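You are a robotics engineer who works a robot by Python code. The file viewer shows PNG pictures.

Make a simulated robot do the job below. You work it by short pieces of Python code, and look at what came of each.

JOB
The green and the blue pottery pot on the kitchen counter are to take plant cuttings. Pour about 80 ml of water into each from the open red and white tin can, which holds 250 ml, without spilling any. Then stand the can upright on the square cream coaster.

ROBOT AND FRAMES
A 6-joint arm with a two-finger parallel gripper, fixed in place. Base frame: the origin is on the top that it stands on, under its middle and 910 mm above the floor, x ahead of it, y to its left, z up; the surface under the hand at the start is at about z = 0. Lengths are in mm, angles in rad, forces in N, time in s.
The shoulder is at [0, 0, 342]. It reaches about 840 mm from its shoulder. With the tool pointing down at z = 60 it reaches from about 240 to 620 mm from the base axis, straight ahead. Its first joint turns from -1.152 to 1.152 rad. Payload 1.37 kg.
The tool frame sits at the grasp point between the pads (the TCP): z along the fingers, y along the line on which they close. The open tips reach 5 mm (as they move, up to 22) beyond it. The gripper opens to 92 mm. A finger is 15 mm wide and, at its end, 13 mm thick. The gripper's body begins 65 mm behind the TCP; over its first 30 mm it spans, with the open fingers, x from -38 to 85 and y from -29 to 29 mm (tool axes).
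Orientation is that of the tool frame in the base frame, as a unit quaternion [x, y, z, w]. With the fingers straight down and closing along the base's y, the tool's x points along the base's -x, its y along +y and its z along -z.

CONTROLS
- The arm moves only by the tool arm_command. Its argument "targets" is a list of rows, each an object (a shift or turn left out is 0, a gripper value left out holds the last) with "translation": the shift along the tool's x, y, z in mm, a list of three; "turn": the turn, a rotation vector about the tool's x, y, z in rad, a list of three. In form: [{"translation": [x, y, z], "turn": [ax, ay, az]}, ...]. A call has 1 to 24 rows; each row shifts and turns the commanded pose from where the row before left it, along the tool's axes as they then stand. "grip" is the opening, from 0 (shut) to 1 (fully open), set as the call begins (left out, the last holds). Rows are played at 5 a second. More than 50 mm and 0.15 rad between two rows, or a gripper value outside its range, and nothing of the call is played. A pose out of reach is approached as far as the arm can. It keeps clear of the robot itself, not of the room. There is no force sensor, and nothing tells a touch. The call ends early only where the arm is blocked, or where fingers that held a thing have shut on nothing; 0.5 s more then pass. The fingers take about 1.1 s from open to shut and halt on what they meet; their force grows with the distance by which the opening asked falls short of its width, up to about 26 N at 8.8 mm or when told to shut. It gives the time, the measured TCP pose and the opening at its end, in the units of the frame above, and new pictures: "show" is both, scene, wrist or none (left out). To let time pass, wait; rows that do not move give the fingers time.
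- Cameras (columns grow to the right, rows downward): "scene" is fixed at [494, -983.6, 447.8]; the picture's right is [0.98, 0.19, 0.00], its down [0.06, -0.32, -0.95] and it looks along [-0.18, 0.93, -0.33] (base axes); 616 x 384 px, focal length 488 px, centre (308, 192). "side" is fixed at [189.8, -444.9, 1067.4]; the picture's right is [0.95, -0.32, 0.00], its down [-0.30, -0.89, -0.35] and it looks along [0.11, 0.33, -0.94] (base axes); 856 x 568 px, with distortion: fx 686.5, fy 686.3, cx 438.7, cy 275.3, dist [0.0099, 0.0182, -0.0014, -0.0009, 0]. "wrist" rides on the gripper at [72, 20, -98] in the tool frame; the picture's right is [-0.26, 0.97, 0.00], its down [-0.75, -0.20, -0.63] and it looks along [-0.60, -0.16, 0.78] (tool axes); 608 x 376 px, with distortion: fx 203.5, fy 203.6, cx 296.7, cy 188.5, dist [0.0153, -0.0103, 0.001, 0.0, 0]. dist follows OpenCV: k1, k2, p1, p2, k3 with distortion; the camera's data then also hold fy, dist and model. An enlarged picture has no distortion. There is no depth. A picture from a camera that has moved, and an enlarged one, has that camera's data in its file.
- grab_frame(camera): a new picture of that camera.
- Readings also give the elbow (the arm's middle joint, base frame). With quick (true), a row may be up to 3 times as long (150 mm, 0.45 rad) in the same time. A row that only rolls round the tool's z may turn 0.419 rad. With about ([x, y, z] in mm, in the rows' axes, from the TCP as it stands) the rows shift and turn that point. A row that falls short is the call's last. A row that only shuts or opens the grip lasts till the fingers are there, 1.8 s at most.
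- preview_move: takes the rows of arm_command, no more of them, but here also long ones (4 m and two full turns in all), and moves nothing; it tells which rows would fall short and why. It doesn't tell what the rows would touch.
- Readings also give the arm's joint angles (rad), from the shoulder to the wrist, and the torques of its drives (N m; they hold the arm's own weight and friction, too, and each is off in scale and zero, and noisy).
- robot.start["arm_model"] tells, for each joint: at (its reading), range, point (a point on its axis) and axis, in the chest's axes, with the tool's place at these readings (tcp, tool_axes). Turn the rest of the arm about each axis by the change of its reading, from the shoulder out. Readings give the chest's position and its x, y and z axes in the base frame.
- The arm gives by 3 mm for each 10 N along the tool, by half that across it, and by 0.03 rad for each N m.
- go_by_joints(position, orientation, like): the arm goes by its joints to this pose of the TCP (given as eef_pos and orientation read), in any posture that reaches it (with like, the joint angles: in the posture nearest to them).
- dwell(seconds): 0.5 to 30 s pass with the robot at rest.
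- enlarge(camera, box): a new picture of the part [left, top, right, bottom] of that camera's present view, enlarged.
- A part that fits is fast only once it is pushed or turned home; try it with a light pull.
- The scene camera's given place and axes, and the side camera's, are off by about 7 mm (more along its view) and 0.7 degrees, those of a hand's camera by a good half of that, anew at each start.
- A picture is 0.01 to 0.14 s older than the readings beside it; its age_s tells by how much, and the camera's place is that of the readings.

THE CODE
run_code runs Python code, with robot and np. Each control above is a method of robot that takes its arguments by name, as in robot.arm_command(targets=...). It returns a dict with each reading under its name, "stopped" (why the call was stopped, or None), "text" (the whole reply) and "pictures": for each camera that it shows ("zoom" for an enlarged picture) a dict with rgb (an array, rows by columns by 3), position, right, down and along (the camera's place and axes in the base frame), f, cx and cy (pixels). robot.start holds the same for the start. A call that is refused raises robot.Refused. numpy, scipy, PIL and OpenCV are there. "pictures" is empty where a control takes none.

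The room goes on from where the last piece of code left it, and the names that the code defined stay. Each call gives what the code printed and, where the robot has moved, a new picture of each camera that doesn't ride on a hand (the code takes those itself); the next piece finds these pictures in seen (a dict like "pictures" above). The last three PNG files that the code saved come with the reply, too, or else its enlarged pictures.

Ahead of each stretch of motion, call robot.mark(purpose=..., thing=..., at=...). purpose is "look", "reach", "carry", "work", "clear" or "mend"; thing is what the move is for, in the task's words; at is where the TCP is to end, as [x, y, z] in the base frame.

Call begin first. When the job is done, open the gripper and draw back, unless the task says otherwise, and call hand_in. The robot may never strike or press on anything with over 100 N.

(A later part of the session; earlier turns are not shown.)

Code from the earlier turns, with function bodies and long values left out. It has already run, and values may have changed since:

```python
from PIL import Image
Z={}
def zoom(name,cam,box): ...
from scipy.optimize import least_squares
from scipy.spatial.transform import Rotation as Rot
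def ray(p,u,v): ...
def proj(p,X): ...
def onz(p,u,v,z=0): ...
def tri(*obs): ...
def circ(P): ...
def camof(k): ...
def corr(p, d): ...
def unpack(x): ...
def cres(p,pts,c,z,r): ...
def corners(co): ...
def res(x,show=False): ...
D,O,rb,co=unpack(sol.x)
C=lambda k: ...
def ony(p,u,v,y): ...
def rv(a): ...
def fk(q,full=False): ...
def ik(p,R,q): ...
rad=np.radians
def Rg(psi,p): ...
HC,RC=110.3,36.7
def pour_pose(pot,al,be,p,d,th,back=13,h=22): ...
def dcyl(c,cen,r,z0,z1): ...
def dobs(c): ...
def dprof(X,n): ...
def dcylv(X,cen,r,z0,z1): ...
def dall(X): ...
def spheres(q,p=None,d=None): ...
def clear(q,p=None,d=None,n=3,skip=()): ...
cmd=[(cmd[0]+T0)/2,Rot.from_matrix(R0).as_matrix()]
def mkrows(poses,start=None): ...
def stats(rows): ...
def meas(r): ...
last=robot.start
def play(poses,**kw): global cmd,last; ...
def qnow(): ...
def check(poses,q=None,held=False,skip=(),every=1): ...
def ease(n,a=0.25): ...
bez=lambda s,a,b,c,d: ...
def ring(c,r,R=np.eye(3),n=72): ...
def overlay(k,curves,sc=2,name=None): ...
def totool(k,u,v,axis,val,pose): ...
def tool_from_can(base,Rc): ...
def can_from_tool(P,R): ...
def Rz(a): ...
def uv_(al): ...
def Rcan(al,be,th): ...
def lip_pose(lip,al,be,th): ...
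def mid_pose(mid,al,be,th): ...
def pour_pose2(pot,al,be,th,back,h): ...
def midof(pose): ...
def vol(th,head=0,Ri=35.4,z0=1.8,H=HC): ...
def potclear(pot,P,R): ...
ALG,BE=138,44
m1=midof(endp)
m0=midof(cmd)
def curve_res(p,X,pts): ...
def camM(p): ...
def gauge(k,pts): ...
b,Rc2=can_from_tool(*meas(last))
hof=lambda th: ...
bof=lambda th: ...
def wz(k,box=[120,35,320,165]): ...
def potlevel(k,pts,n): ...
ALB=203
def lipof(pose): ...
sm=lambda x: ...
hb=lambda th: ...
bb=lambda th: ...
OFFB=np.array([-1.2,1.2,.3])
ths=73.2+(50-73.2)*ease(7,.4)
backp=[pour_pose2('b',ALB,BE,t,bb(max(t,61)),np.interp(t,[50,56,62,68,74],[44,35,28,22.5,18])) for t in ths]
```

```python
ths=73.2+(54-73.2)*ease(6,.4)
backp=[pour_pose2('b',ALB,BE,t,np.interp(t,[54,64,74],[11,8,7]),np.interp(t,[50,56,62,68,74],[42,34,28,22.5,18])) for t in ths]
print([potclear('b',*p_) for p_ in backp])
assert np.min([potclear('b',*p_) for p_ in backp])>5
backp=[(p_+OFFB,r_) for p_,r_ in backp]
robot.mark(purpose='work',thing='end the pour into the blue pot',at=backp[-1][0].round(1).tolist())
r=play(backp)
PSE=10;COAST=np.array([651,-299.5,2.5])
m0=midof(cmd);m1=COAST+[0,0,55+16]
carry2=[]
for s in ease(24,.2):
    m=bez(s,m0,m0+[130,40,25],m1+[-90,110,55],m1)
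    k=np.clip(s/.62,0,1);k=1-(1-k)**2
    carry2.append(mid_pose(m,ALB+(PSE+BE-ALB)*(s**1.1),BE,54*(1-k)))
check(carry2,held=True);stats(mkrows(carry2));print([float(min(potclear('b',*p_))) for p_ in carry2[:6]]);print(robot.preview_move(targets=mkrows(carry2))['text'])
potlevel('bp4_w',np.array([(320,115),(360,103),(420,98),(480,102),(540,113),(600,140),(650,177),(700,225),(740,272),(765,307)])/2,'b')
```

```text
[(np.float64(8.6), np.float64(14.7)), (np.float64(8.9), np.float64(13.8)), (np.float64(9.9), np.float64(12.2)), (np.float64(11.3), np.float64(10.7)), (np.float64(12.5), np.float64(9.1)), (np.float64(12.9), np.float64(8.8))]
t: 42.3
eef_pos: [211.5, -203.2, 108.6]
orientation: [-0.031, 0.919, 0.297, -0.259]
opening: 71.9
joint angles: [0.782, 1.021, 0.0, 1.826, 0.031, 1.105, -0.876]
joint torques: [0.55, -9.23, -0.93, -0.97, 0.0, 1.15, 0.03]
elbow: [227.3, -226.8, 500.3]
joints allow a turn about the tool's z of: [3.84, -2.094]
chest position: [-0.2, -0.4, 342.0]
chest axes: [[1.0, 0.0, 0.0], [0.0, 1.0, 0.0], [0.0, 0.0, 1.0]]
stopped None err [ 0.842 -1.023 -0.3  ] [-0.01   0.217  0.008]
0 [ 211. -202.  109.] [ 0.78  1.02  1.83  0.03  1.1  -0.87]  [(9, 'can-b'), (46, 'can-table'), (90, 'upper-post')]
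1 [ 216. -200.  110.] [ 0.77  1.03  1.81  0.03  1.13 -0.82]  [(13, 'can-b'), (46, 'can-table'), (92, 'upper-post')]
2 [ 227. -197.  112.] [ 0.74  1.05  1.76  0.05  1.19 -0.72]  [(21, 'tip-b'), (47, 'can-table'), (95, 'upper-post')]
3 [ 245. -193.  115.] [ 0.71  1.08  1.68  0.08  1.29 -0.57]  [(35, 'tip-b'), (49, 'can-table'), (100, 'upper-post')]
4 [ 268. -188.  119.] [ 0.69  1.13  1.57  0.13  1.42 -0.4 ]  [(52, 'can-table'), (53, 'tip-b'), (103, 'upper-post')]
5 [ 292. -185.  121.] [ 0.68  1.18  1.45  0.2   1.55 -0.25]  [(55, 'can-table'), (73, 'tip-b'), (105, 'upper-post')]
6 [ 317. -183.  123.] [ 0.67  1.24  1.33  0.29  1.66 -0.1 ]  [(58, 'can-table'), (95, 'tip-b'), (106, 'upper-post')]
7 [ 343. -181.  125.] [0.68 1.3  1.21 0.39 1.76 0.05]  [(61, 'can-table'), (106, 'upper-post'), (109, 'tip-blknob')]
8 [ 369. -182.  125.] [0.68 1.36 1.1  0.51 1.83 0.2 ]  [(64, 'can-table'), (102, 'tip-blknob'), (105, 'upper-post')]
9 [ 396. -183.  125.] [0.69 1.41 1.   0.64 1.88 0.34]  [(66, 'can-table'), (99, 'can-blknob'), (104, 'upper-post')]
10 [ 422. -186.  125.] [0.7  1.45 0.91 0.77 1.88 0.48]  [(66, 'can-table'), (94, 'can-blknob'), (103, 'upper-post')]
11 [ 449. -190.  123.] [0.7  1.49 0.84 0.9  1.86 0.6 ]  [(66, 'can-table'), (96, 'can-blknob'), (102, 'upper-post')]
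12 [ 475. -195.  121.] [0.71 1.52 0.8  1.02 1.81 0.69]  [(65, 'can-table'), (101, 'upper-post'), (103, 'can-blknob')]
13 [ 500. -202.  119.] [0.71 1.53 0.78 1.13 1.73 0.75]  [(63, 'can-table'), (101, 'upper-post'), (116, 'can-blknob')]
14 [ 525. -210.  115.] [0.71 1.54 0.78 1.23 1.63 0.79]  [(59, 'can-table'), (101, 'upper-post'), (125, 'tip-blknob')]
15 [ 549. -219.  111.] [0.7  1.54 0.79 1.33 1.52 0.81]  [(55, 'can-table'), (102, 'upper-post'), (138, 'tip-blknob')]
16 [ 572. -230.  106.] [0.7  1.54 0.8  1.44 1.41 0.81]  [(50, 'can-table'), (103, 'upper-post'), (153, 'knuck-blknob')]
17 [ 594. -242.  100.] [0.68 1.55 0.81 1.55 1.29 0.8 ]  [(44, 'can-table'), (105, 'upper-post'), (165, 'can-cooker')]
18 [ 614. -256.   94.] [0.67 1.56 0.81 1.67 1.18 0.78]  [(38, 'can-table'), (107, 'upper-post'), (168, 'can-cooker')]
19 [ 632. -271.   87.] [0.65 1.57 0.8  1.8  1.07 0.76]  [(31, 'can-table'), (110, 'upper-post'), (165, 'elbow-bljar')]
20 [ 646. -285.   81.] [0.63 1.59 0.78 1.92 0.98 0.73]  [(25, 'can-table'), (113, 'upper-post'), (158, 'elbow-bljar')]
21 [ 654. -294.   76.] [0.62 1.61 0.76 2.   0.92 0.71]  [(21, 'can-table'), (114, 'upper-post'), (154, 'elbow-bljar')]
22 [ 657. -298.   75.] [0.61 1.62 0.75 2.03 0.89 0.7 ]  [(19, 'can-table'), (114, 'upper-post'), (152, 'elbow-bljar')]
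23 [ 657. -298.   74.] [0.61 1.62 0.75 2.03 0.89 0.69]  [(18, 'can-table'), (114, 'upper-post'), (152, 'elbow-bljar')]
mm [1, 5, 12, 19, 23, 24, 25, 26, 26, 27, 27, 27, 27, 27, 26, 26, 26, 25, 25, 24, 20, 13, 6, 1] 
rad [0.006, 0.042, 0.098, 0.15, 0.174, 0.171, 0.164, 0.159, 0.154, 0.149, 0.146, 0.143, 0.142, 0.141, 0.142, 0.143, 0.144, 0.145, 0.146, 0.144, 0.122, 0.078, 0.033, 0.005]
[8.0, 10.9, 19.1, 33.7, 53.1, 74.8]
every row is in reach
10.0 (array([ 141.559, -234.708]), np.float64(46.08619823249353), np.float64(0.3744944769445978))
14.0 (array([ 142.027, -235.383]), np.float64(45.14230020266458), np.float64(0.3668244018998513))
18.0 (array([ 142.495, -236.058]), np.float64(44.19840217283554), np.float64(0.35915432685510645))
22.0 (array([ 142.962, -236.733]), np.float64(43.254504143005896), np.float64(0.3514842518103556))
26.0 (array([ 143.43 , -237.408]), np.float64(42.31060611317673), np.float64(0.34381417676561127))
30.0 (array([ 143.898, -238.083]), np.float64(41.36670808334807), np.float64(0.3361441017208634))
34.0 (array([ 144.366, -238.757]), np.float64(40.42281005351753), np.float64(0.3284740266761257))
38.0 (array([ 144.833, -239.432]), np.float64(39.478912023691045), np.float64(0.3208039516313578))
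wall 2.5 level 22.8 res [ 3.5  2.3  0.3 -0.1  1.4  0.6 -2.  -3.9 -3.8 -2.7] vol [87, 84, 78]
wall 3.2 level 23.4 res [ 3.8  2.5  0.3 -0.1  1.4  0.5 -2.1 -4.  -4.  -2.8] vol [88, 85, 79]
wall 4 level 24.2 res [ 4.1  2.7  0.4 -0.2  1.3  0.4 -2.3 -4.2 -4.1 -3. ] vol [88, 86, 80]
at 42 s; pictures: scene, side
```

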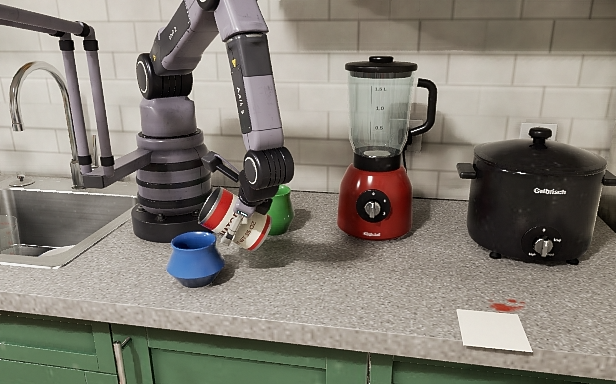

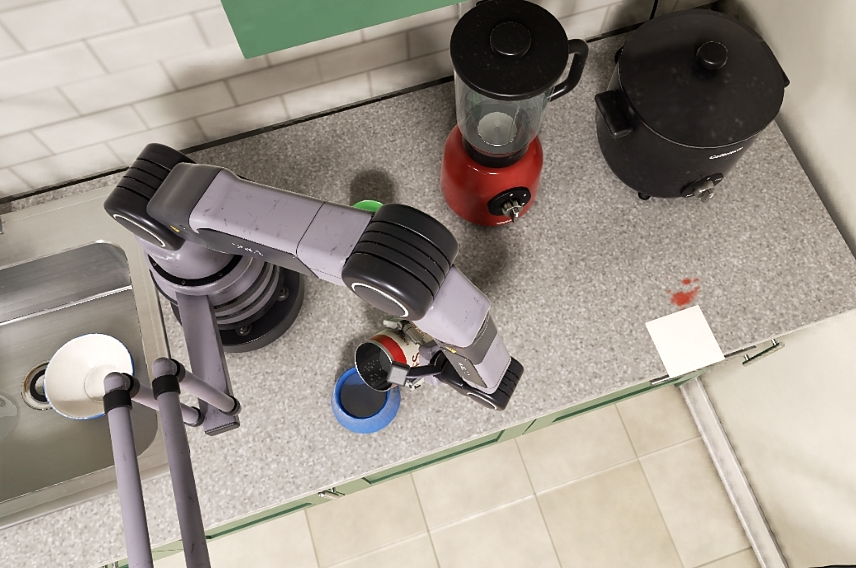

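```python
def cpose(s):
    m=bez(s,m0,m0+[130,40,25],m1+[-90,110,55],m1)
    k=np.clip(s/.65,0,1);k=1-(1-k)**2
    return mid_pose(m,ALB+(PSE+BE-ALB)*(s**1.1),BE,54*(1-k))
PSE=12
ss=np.linspace(0,1,301);F=[cpose(s) for s in ss];L=np.r_[0,np.cumsum([Rot.from_matrix(a[1].T@b[1]).magnitude() for a,b in zip(F,F[1:])])]
carry2=[cpose(s) for s in np.interp(ease(24,.2),L/L[-1],ss)]
rows=mkrows(carry2);stats(rows);pv=robot.preview_move(targets=rows)['text'];print(pv)
assert max(np.linalg.norm(x['turn']) for x in rows)<.15 and 'every row' in pv
robot.mark(purpose='carry',thing='red and white tin can to the square cream coaster',at=(carry2[-1][0]-[0,0,16]).round(1).tolist())
r=play(carry2,show='wrist');Z['co_w']=r['pictures']['wrist']
K=corners(co);sq=np.concatenate([np.linspace(K[i],K[(i+1)%4],20) for i in range(4)])
overlay('co_w',[sq])
b,Rc2=can_from_tool(*meas(last));print(b,Rc2[:,2])
zoom('co_sc','scene',[420,230,570,365]);overlay('co_sc',[sq,ring(b,RC,Rc2),ring(b+Rc2@[0,0,HC],RC,Rc2)],name='co_sc')
zoom('gf_si','side',[320,185,420,280]);
```

```text
mm [1, 4, 10, 16, 20, 22, 23, 24, 25, 26, 27, 28, 29, 29, 29, 28, 27, 27, 26, 25, 21, 13, 6, 1] 
rad [0.005, 0.035, 0.081, 0.125, 0.148, 0.151, 0.151, 0.151, 0.151, 0.151, 0.151, 0.151, 0.151, 0.151, 0.151, 0.151, 0.151, 0.151, 0.151, 0.148, 0.124, 0.08, 0.034, 0.005]
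every row is in reach
Traceback (most recent call last):
  File "code37", line 10, in <module>
    assert max(np.linalg.norm(x['turn']) for x in rows)<.15 and 'every row' in pv
           ^^^^^^^^^^^^^^^^^^^^^^^^^^^^^^^^^^^^^^^^^^^^^^^^^^^^^^^^^^^^^^^^^^^^^^
AssertionError
at 43 s; pictures: scene, side
```

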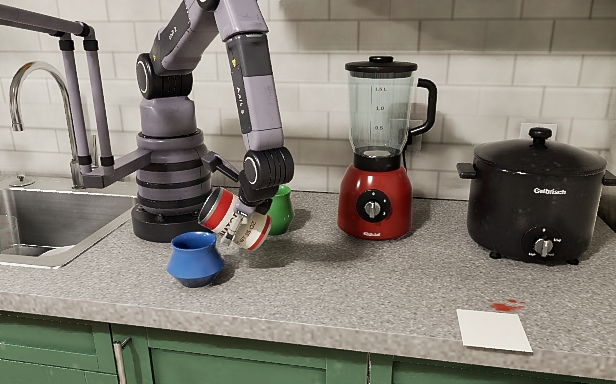

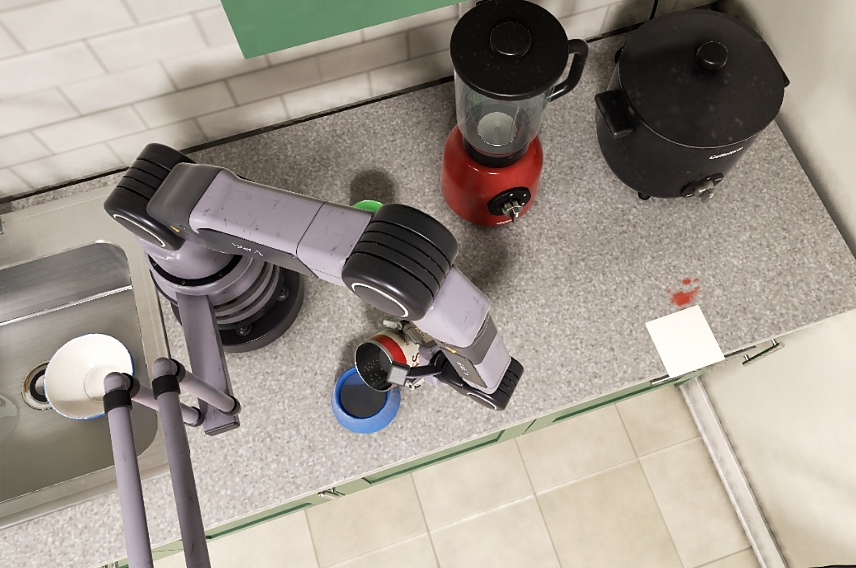

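```python
carry2=[cpose(s) for s in np.interp(ease(24,.18),L/L[-1],ss)]
rows=mkrows(carry2);pv=robot.preview_move(targets=rows)['text'];print(pv)
assert max(np.linalg.norm(x['turn']) for x in rows)<.15 and 'every row' in pv
robot.mark(purpose='carry',thing='red and white tin can to the square cream coaster',at=(carry2[-1][0]-[0,0,16]).round(1).tolist())
r=play(carry2,show='wrist');Z['co_w']=r['pictures']['wrist']
K=corners(co);sq=np.concatenate([np.linspace(K[i],K[(i+1)%4],20) for i in range(4)])
overlay('co_w',[sq])
b,Rc2=can_from_tool(*meas(last));print(b,Rc2[:,2])
zoom('co_sc','scene',[420,230,570,365]);overlay('co_sc',[sq,ring(b,RC,Rc2),ring(b+Rc2@[0,0,HC],RC,Rc2)],name='co_sc')
zoom('gf_si','side',[320,185,420,280]);
```

```text
every row is in reach
t: 47.6
eef_pos: [657.8, -297.6, 73.2]
orientation: [0.773, 0.079, 0.626, -0.067]
opening: 71.9
joint angles: [0.62, 1.642, 0.0, 0.691, 1.976, 0.899, 0.749]
joint torques: [-0.33, -13.05, -0.78, -2.62, 0.78, 0.96, 0.01]
elbow: [287.2, -205.6, 285.2]
joints allow a turn about the tool's z of: [2.269, -3.665]
chest position: [-0.2, -0.4, 342.0]
chest axes: [[1.0, 0.0, 0.0], [0.0, 1.0, 0.0], [0.0, 0.0, 1.0]]
stopped None err [ 0.455  0.551 -1.013] [ 0.268  0.025 -0.112]
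[ 651.428 -298.675   17.484] [ 0.    -0.005  1.   ]
co_sc (384, 616, 3) {'position': array([ 494. , -983.6,  447.8]), 'right': array([0.982, 0.19 , 0.   ]), 'down': array([ 0.062, -0.319, -0.946]), 'along': array([-0.18 ,  0.928, -0.325]), 'f': 1389.6, 'cx': -223.9, 'cy': -108.1, 'age_s': 0.119}
gf_si (569, 856, 3) {'position': array([ 189.8, -444.9, 1067.4]), 'right': array([ 0.947, -0.321,  0.   ]), 'down': array([-0.301, -0.888, -0.346]), 'along': array([ 0.111,  0.328, -0.938]), 'f': 4112.2, 'cx': 839.2, 'cy': 540.3, 'age_s': 0.09}
at 48 s; pictures: scene, side, co_w_o.png, co_sc.png, gf_si.png
```

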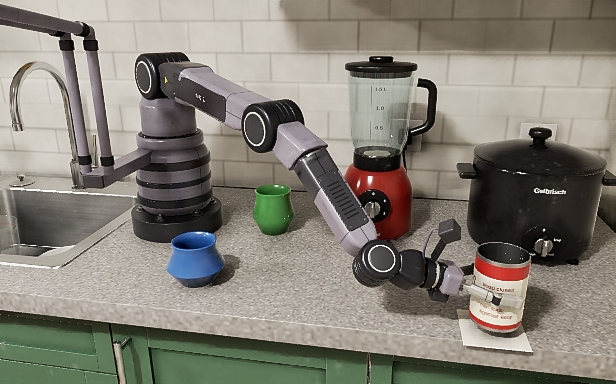

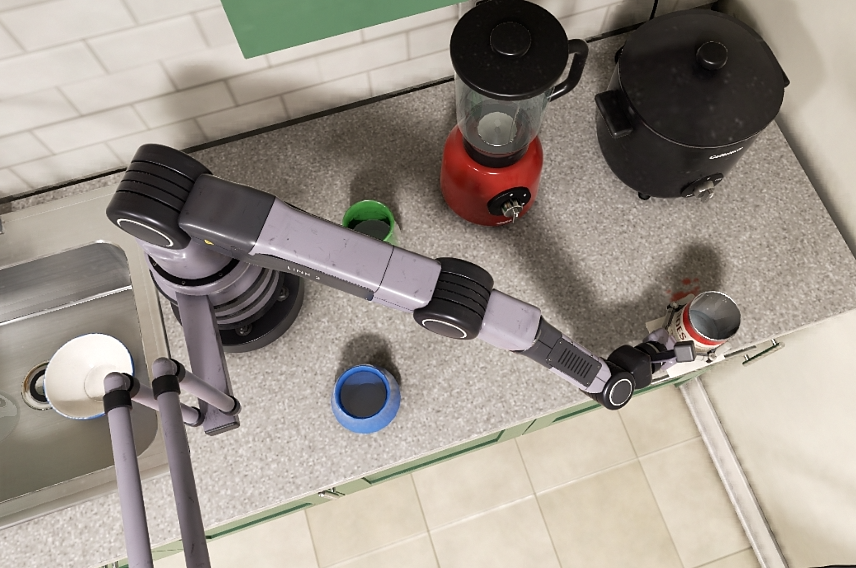

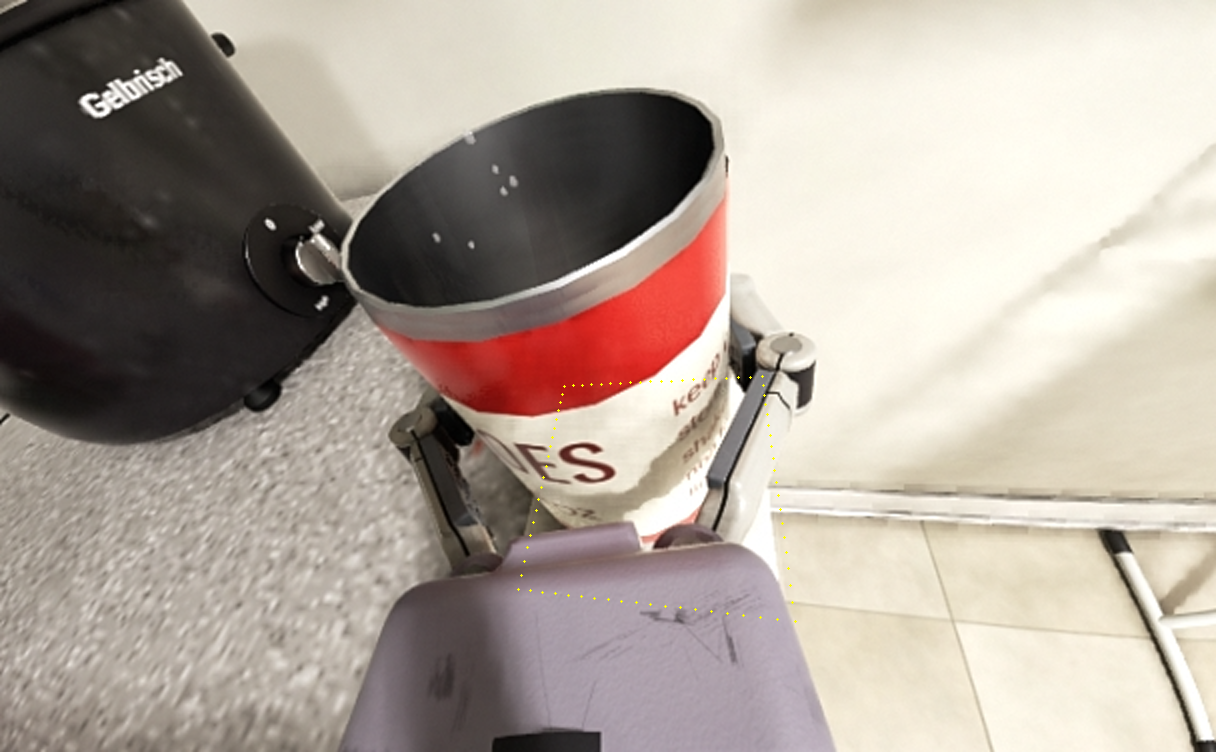

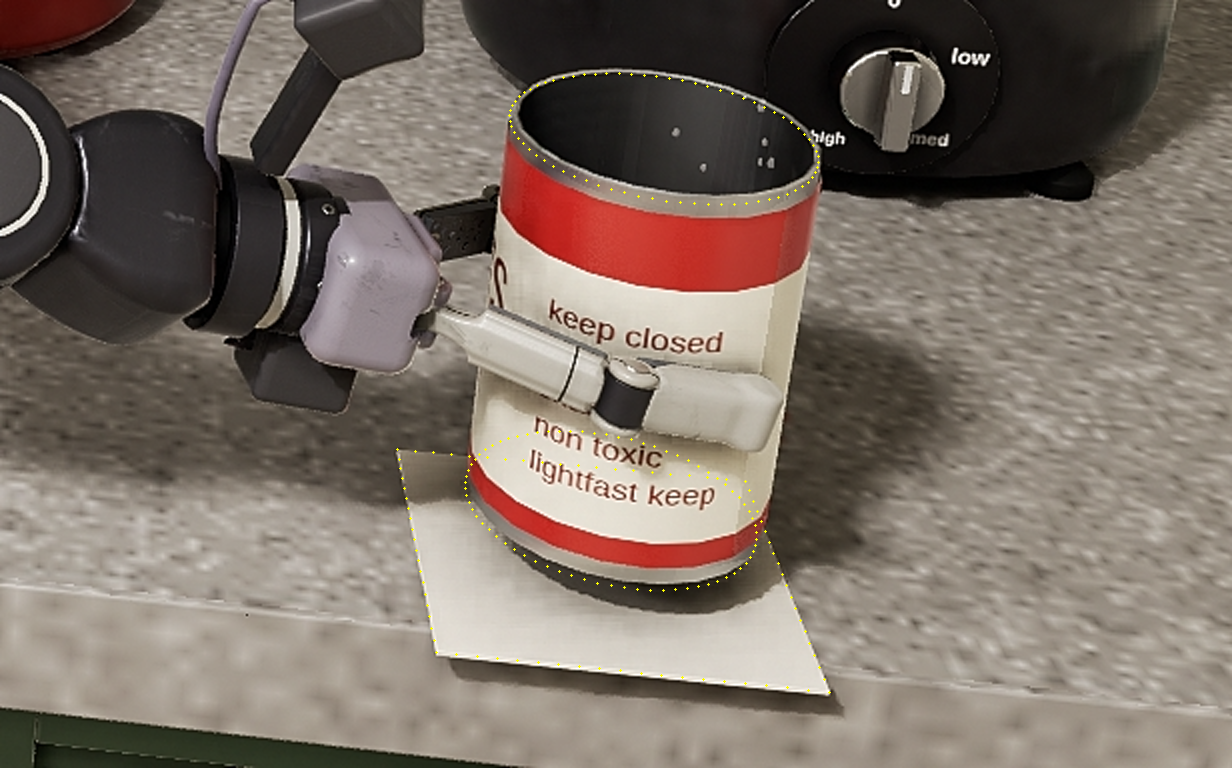

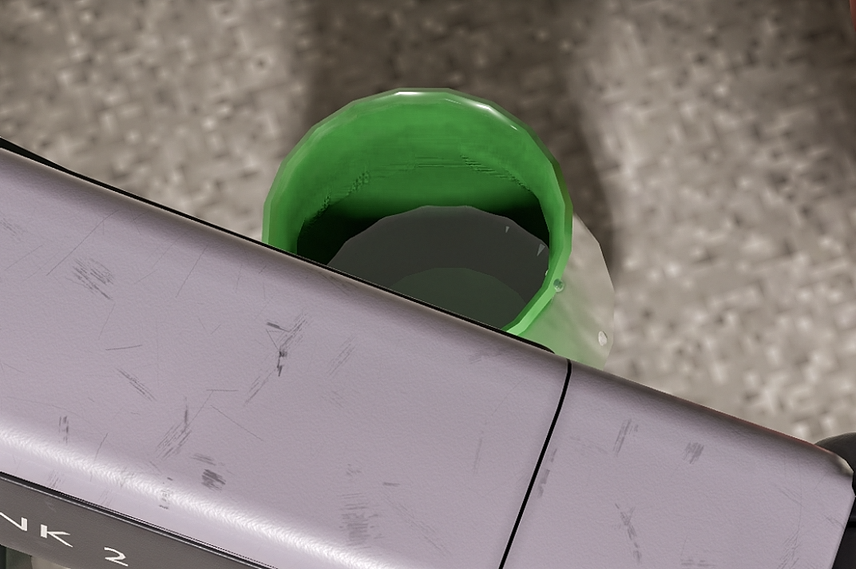

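```python
gw=[(348,239),(382,217),(424,206),(468,206),(509,219),(543,243)]
gww=np.array([(37,340),(56,235),(98,175),(163,122),(270,108),(390,125),(467,160),(540,210)])/2
s=least_squares(lambda x:np.r_[cres(C('gf_si'),gw,O['g'][:2],*x),cres(C('gp2_w'),gww,O['g'][:2],*x)],[23,38.]);print('green water z,r',s.x,s.fun.round(1))
s=least_squares(lambda x:cres(C('gf_si'),gw,O['g'][:2],*x),[23,38.]);print('side only',s.x)
s=least_squares(lambda x:cres(C('g_si'),[(360,342),(375,311),(400,287),(432,277),(466,277),(497,287),(521,303)],O['g'][:2],*x),[3,28.]);print('green floor z,r',s.x)
potlevel('gf_si',gw,'g')
zoom('bf_si','side',[316,350,416,445]);zoom('cf_si','side',[630,275,760,390]);zoom('pots_sc','scene',[150,175,350,300]);
```

```text
green water z,r [24.865 38.367] [ 2.5  3.1  1.9  1.9  1.2  0.2 -0.4 -0.2 -0.6  2.7 -2.7 -3.1 -3.8 -2.7]
side only [28.219 37.566]
green floor z,r [ 6.578 25.656]
10.0 (array([227.049,  16.61 ]), np.float64(38.80558587285642), np.float64(0.08686438094193256))
14.0 (array([226.911,  14.872]), np.float64(38.65826026534611), np.float64(0.0865345998702909))
18.0 (array([226.772,  13.134]), np.float64(38.510934657835165), np.float64(0.0862048187986991))
22.0 (array([226.634,  11.396]), np.float64(38.363609050322204), np.float64(0.08587503772710416))
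26.0 (array([226.495,   9.658]), np.float64(38.216283442810166), np.float64(0.08554525665549625))
30.0 (array([226.356,   7.92 ]), np.float64(38.06895783529852), np.float64(0.08521547558390398))
34.0 (array([226.218,   6.182]), np.float64(37.92163222778895), np.float64(0.08488569451229734))
38.0 (array([226.079,   4.444]), np.float64(37.774306620275986), np.float64(0.0845559134406701))
wall 2.5 level 22.9 res [ 0.7  1.7  0.5  0.3 -1.  -2.7] vol [77, 74, 68]
wall 3.2 level 23.7 res [ 0.6  1.5  0.4  0.2 -0.9 -2.3] vol [78, 75, 69]
wall 4 level 24.6 res [ 0.6  1.4  0.2  0.1 -0.7 -1.8] vol [79, 76, 71]
bf_si (569, 856, 3) {'position': array([ 189.8, -444.9, 1067.4]), 'right': array([ 0.947, -0.321,  0.   ]), 'down': array([-0.301, -0.888, -0.346]), 'along': array([ 0.111,  0.328, -0.938]), 'f': 4105.0, 'cx': 862.2, 'cy': -446.9, 'age_s': 0.09}
cf_si (569, 856, 3) {'position': array([ 189.8, -444.9, 1067.4]), 'right': array([ 0.947, -0.321,  0.   ]), 'down': array([-0.301, -0.888, -0.346]), 'along': array([ 0.111,  0.328, -0.938]), 'f': 3393.4, 'cx': -837.5, 'cy': 1.1, 'age_s': 0.09}
pots_sc (384, 616, 3) {'position': array([ 494. , -983.6,  447.8]), 'right': array([0.982, 0.19 , 0.   ]), 'down': array([ 0.062, -0.319, -0.946]), 'along': array([-0.18 ,  0.928, -0.325]), 'f': 1500.8, 'cx': 486.2, 'cy': 52.2, 'age_s': 0.119}
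at 48 s; pictures: bf_si.png, cf_si.png, pots_sc.png
```

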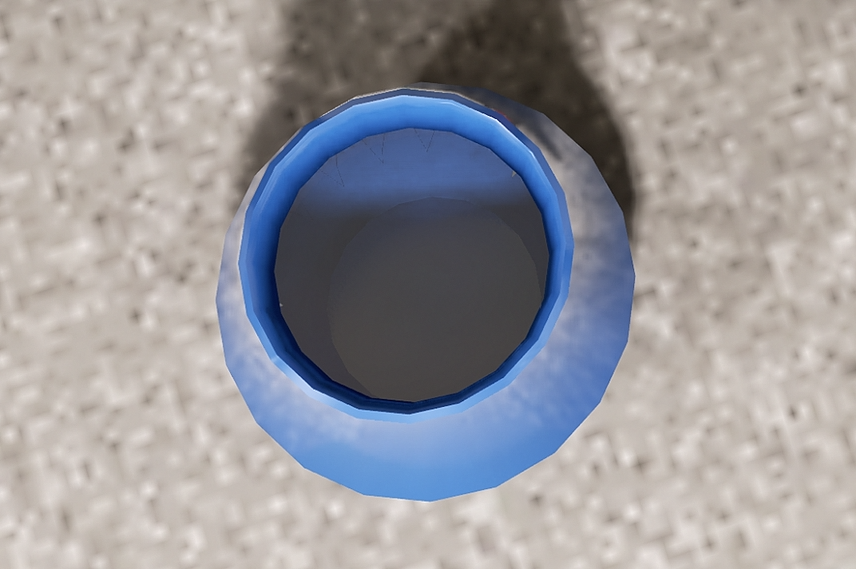

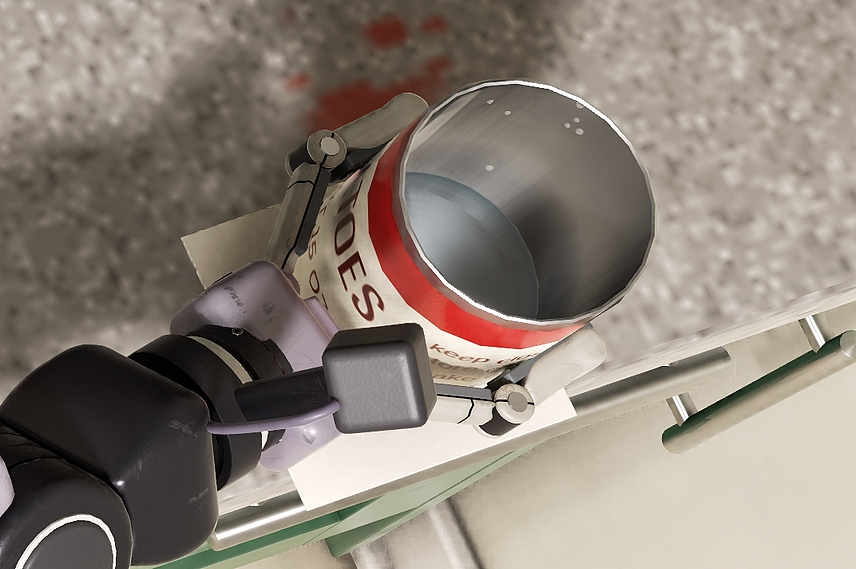

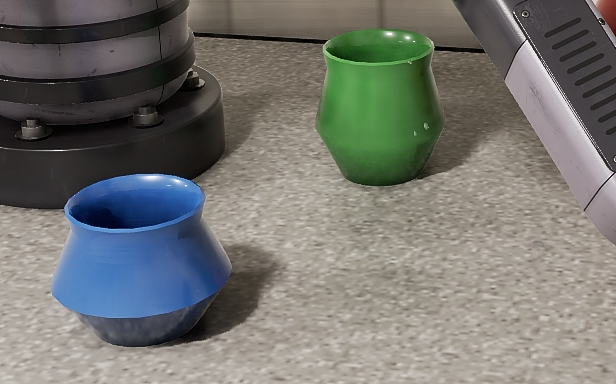

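```python
rim=[(398,174),(410,135),(433,106),(460,89),(495,79),(525,80),(556,86),(587,101),(613,120),(634,146),(649,176),(656,207),(654,241),(640,277),(615,304),(585,320),(545,326),(510,321),(480,310),(452,291),(428,267),(410,238),(400,206)]
sc_top=np.array([(508,118),(520,91),(556,74),(610,68),(680,73),(740,89),(795,119),(821,153)])/2
sc_bot=np.array([(480,513),(520,549),(570,572),(630,583),(690,581),(735,565)])/2
s=least_squares(lambda x:np.r_[cres(C('cf_si'),rim,x[:2],x[2]+HC,RC),cres(C('co_sc'),sc_top,x[:2],x[2]+HC,RC),cres(C('co_sc'),sc_bot,x[:2],x[2],RC)],[651,-298,17.]);cb_=s.x;print('can bottom seen',cb_,'coaster',co)
w=least_squares(lambda z:cres(C('cf_si'),[(412,173),(440,177),(468,186),(495,204),(516,227),(531,257),(538,290)],cb_[:2],cb_[2]+z[0],35.5),[25.]);print('level',w.x,w.fun.round(1),'ml left',250*(w.x[0]-1.8)/(65.4-1.8))
```

```text
can bottom seen [ 651.516 -299.205   19.546] coaster [ 649.879 -302.446    2.454   94.507    0.01 ]
level [24.346] [-2.1 -1.8  0.2  0.8  1.1  0.4  0.6] ml left 88.62305461603017
at 48 s; pictures: none, as the robot has not moved
```

```python
a=cmd[0].copy();Rn=rv([rad(-.2),0,0])@cmd[1];PL=a+[-1.5,-2,-17]
robot.mark(purpose='carry',thing='red and white tin can onto the square cream coaster',at=PL.round(1).tolist())
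dn=[(a+(PL-a)*np.array([min(1,1.6*s),min(1,1.6*s),s]),Rn) for s in(.12,.38,.66,.86,.96,1)]
r=play(dn)
zoom('dn_sc','scene',[440,240,560,365]);
```

```text
t: 48.9
eef_pos: [655.9, -299.9, 57.0]
orientation: [0.773, 0.081, 0.627, -0.062]
opening: 71.9
joint angles: [0.625, 1.702, 0.0, 0.611, 1.957, 0.892, 0.768]
joint torques: [0.01, -12.54, -0.6, -2.72, 0.97, 1.12, -0.11]
elbow: [283.1, -205.1, 265.1]
joints allow a turn about the tool's z of: [2.094, -3.665]
chest position: [-0.2, -0.4, 342.0]
chest axes: [[1.0, 0.0, 0.0], [0.0, 1.0, 0.0], [0.0, 0.0, 1.0]]
stopped None err [ 0.055  0.251 -0.213] [-0.108 -0.126 -0.301]
dn_sc (384, 616, 3) {'position': array([ 494. , -983.6,  447.8]), 'right': array([0.982, 0.19 , 0.   ]), 'down': array([ 0.062, -0.319, -0.946]), 'along': array([-0.18 ,  0.928, -0.325]), 'f': 1500.8, 'cx': -281.8, 'cy': -147.5, 'age_s': 0.065}
at 49 s; pictures: scene, side, dn_sc.png
```

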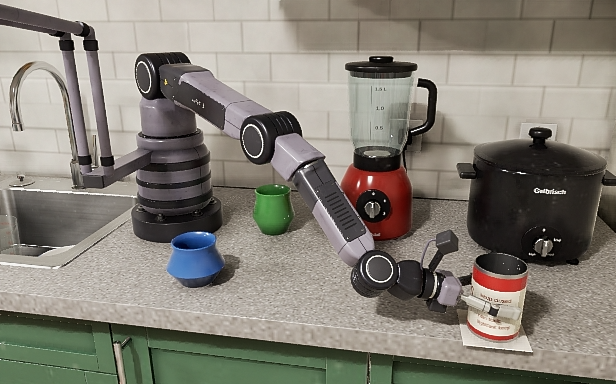

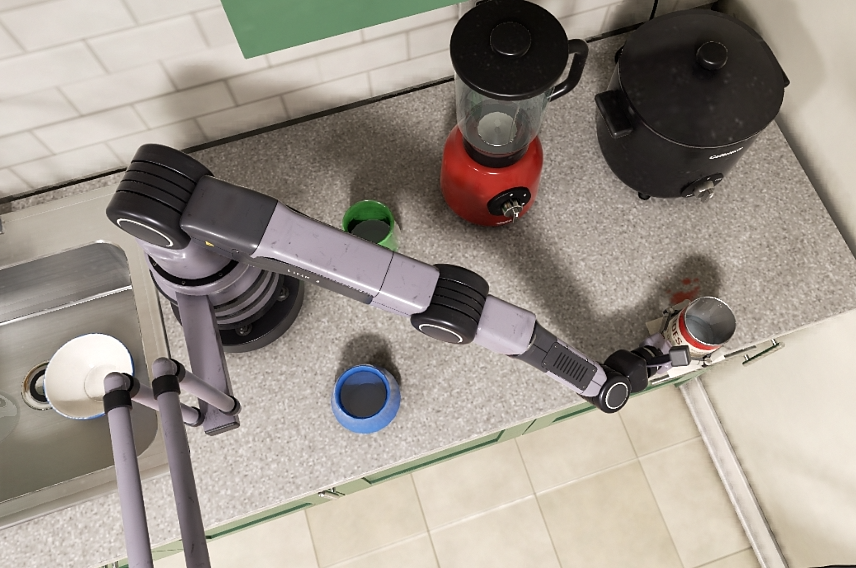

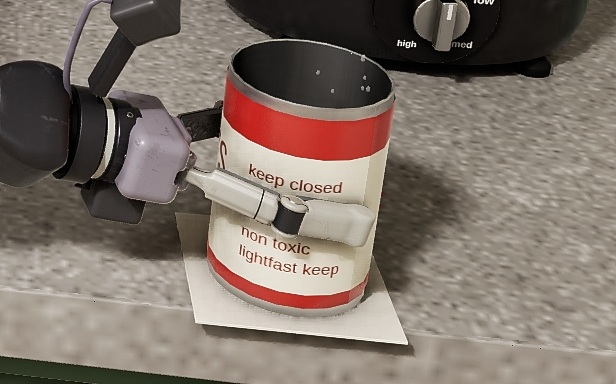

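```python
a=cmd[0].copy();Rn=cmd[1].copy();e=a-Rn[:,2]*115+[0,0,65]
ret=[(bez(s,a,a-Rn[:,2]*60,e-[0,0,40]+Rn[:,2]*15,e),Rn) for s in ease(9,.35)]
check(ret,every=4);assert 'every row' in robot.preview_move(targets=mkrows(ret))['text']
robot.mark(purpose='clear',thing='red and white tin can',at=e.round(1).tolist())
r=play([(a,Rn)],grip=1)
assert r['opening']>88
r=play(ret,show='wrist')
Image.fromarray(r['pictures']['wrist']['rgb']).save('end_w.png')
zoom('end_sc','scene',[440,240,560,365]);zoom('end_si','side',[630,280,760,390]);
```

```text
0 [ 654. -301.   58.] [0.63 1.69 0.63 1.96 0.9  0.76]  [(23, 'box-table'), (113, 'upper-post'), (155, 'elbow-b')]
4 [ 576. -317.   98.] [0.74 1.42 1.19 2.02 1.08 0.48]  [(64, 'box-table'), (96, 'upper-post'), (168, 'upper-cab')]
8 [ 546. -323.  146.] [0.79 1.27 1.38 1.99 1.12 0.45]  [(88, 'upper-post'), (112, 'box-table'), (149, 'upper-cab')]
t: 49.7
eef_pos: [655.9, -299.9, 57.1]
orientation: [0.773, 0.081, 0.627, -0.062]
opening: 92.1
joint angles: [0.623, 1.702, 0.0, 0.609, 1.957, 0.892, 0.768]
joint torques: [0.41, -12.17, -0.63, -3.0, 0.52, 0.8, 0.0]
elbow: [283.1, -205.1, 265.1]
joints allow a turn about the tool's z of: [2.094, -3.665]
chest position: [-0.2, -0.4, 342.0]
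chest axes: [[1.0, 0.0, 0.0], [0.0, 1.0, 0.0], [0.0, 0.0, 1.0]]
stopped None err [ 0.055  0.251 -0.113] [-0.108 -0.126 -0.301]
t: 51.8
eef_pos: [545.7, -324.4, 146.5]
orientation: [0.773, 0.081, 0.627, -0.062]
opening: 92.1
joint angles: [0.789, 1.265, 0.0, 1.386, 1.998, 1.121, 0.449]
joint torques: [1.05, -11.45, -0.63, -2.47, 0.27, 1.09, -0.01]
elbow: [249.1, -249.2, 422.5]
joints allow a turn about the tool's z of: [2.443, -3.316]
chest position: [-0.2, -0.4, 342.0]
chest axes: [[1.0, 0.0, 0.0], [0.0, 1.0, 0.0], [0.0, 0.0, 1.0]]
stopped None err [-0.116 -0.945  0.295] [-0.108 -0.126 -0.301]
end_sc (384, 616, 3) {'position': array([ 494. , -983.6,  447.8]), 'right': array([0.982, 0.19 , 0.   ]), 'down': array([ 0.062, -0.319, -0.946]), 'along': array([-0.18 ,  0.928, -0.325]), 'f': 1500.8, 'cx': -281.8, 'cy': -147.5, 'age_s': 0.09}
end_si (569, 856, 3) {'position': array([ 189.8, -444.9, 1067.4]), 'right': array([ 0.947, -0.321,  0.   ]), 'down': array([-0.301, -0.888, -0.346]), 'along': array([ 0.111,  0.328, -0.938]), 'f': 3548.5, 'cx': -895.5, 'cy': -24.8, 'age_s': 0.128}
at 52 s; pictures: scene, side, end_w.png, end_sc.png, end_si.png
```

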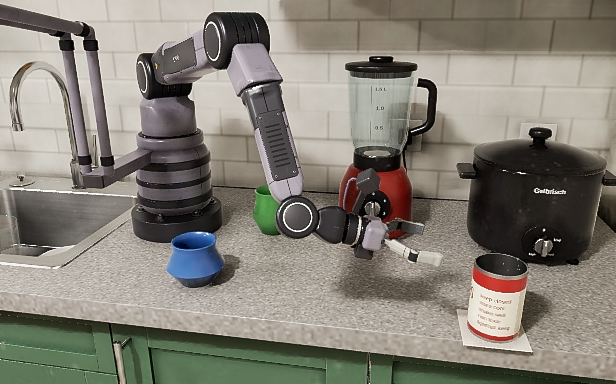

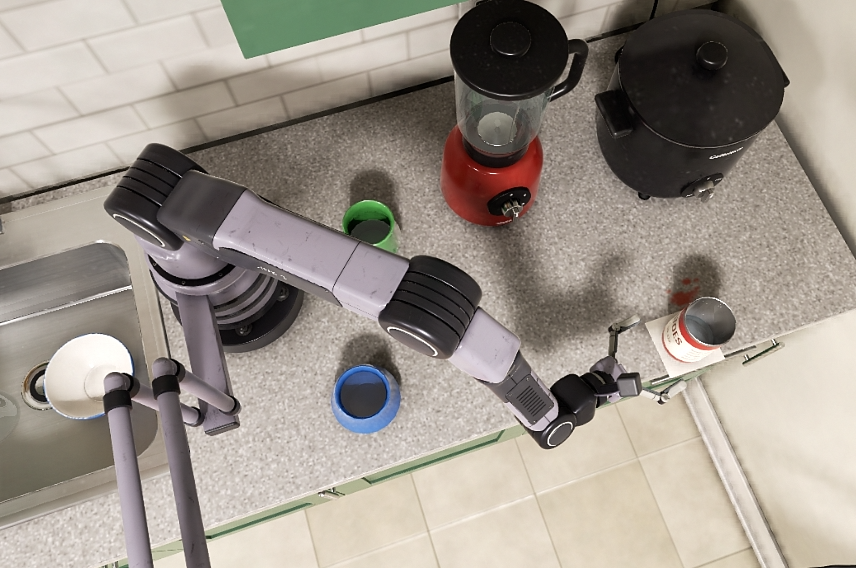

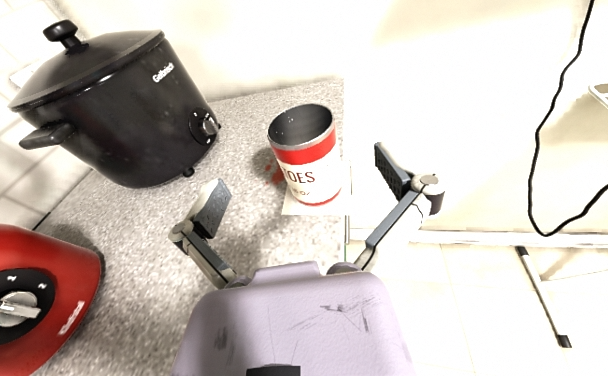

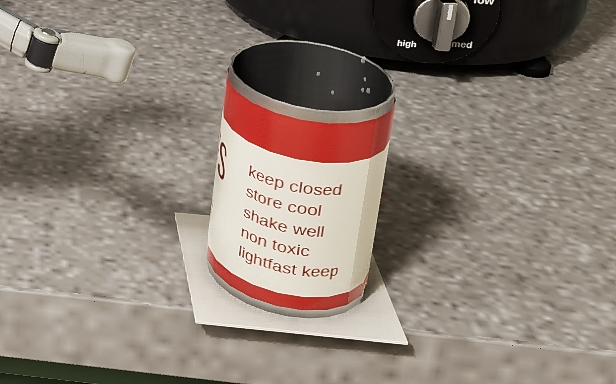

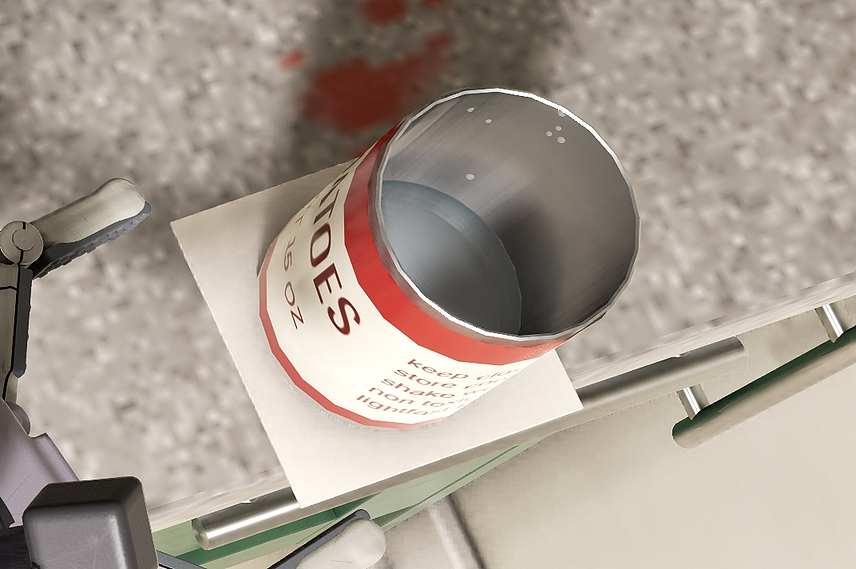

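Request:
hand_in()

```text
Handed in.
```

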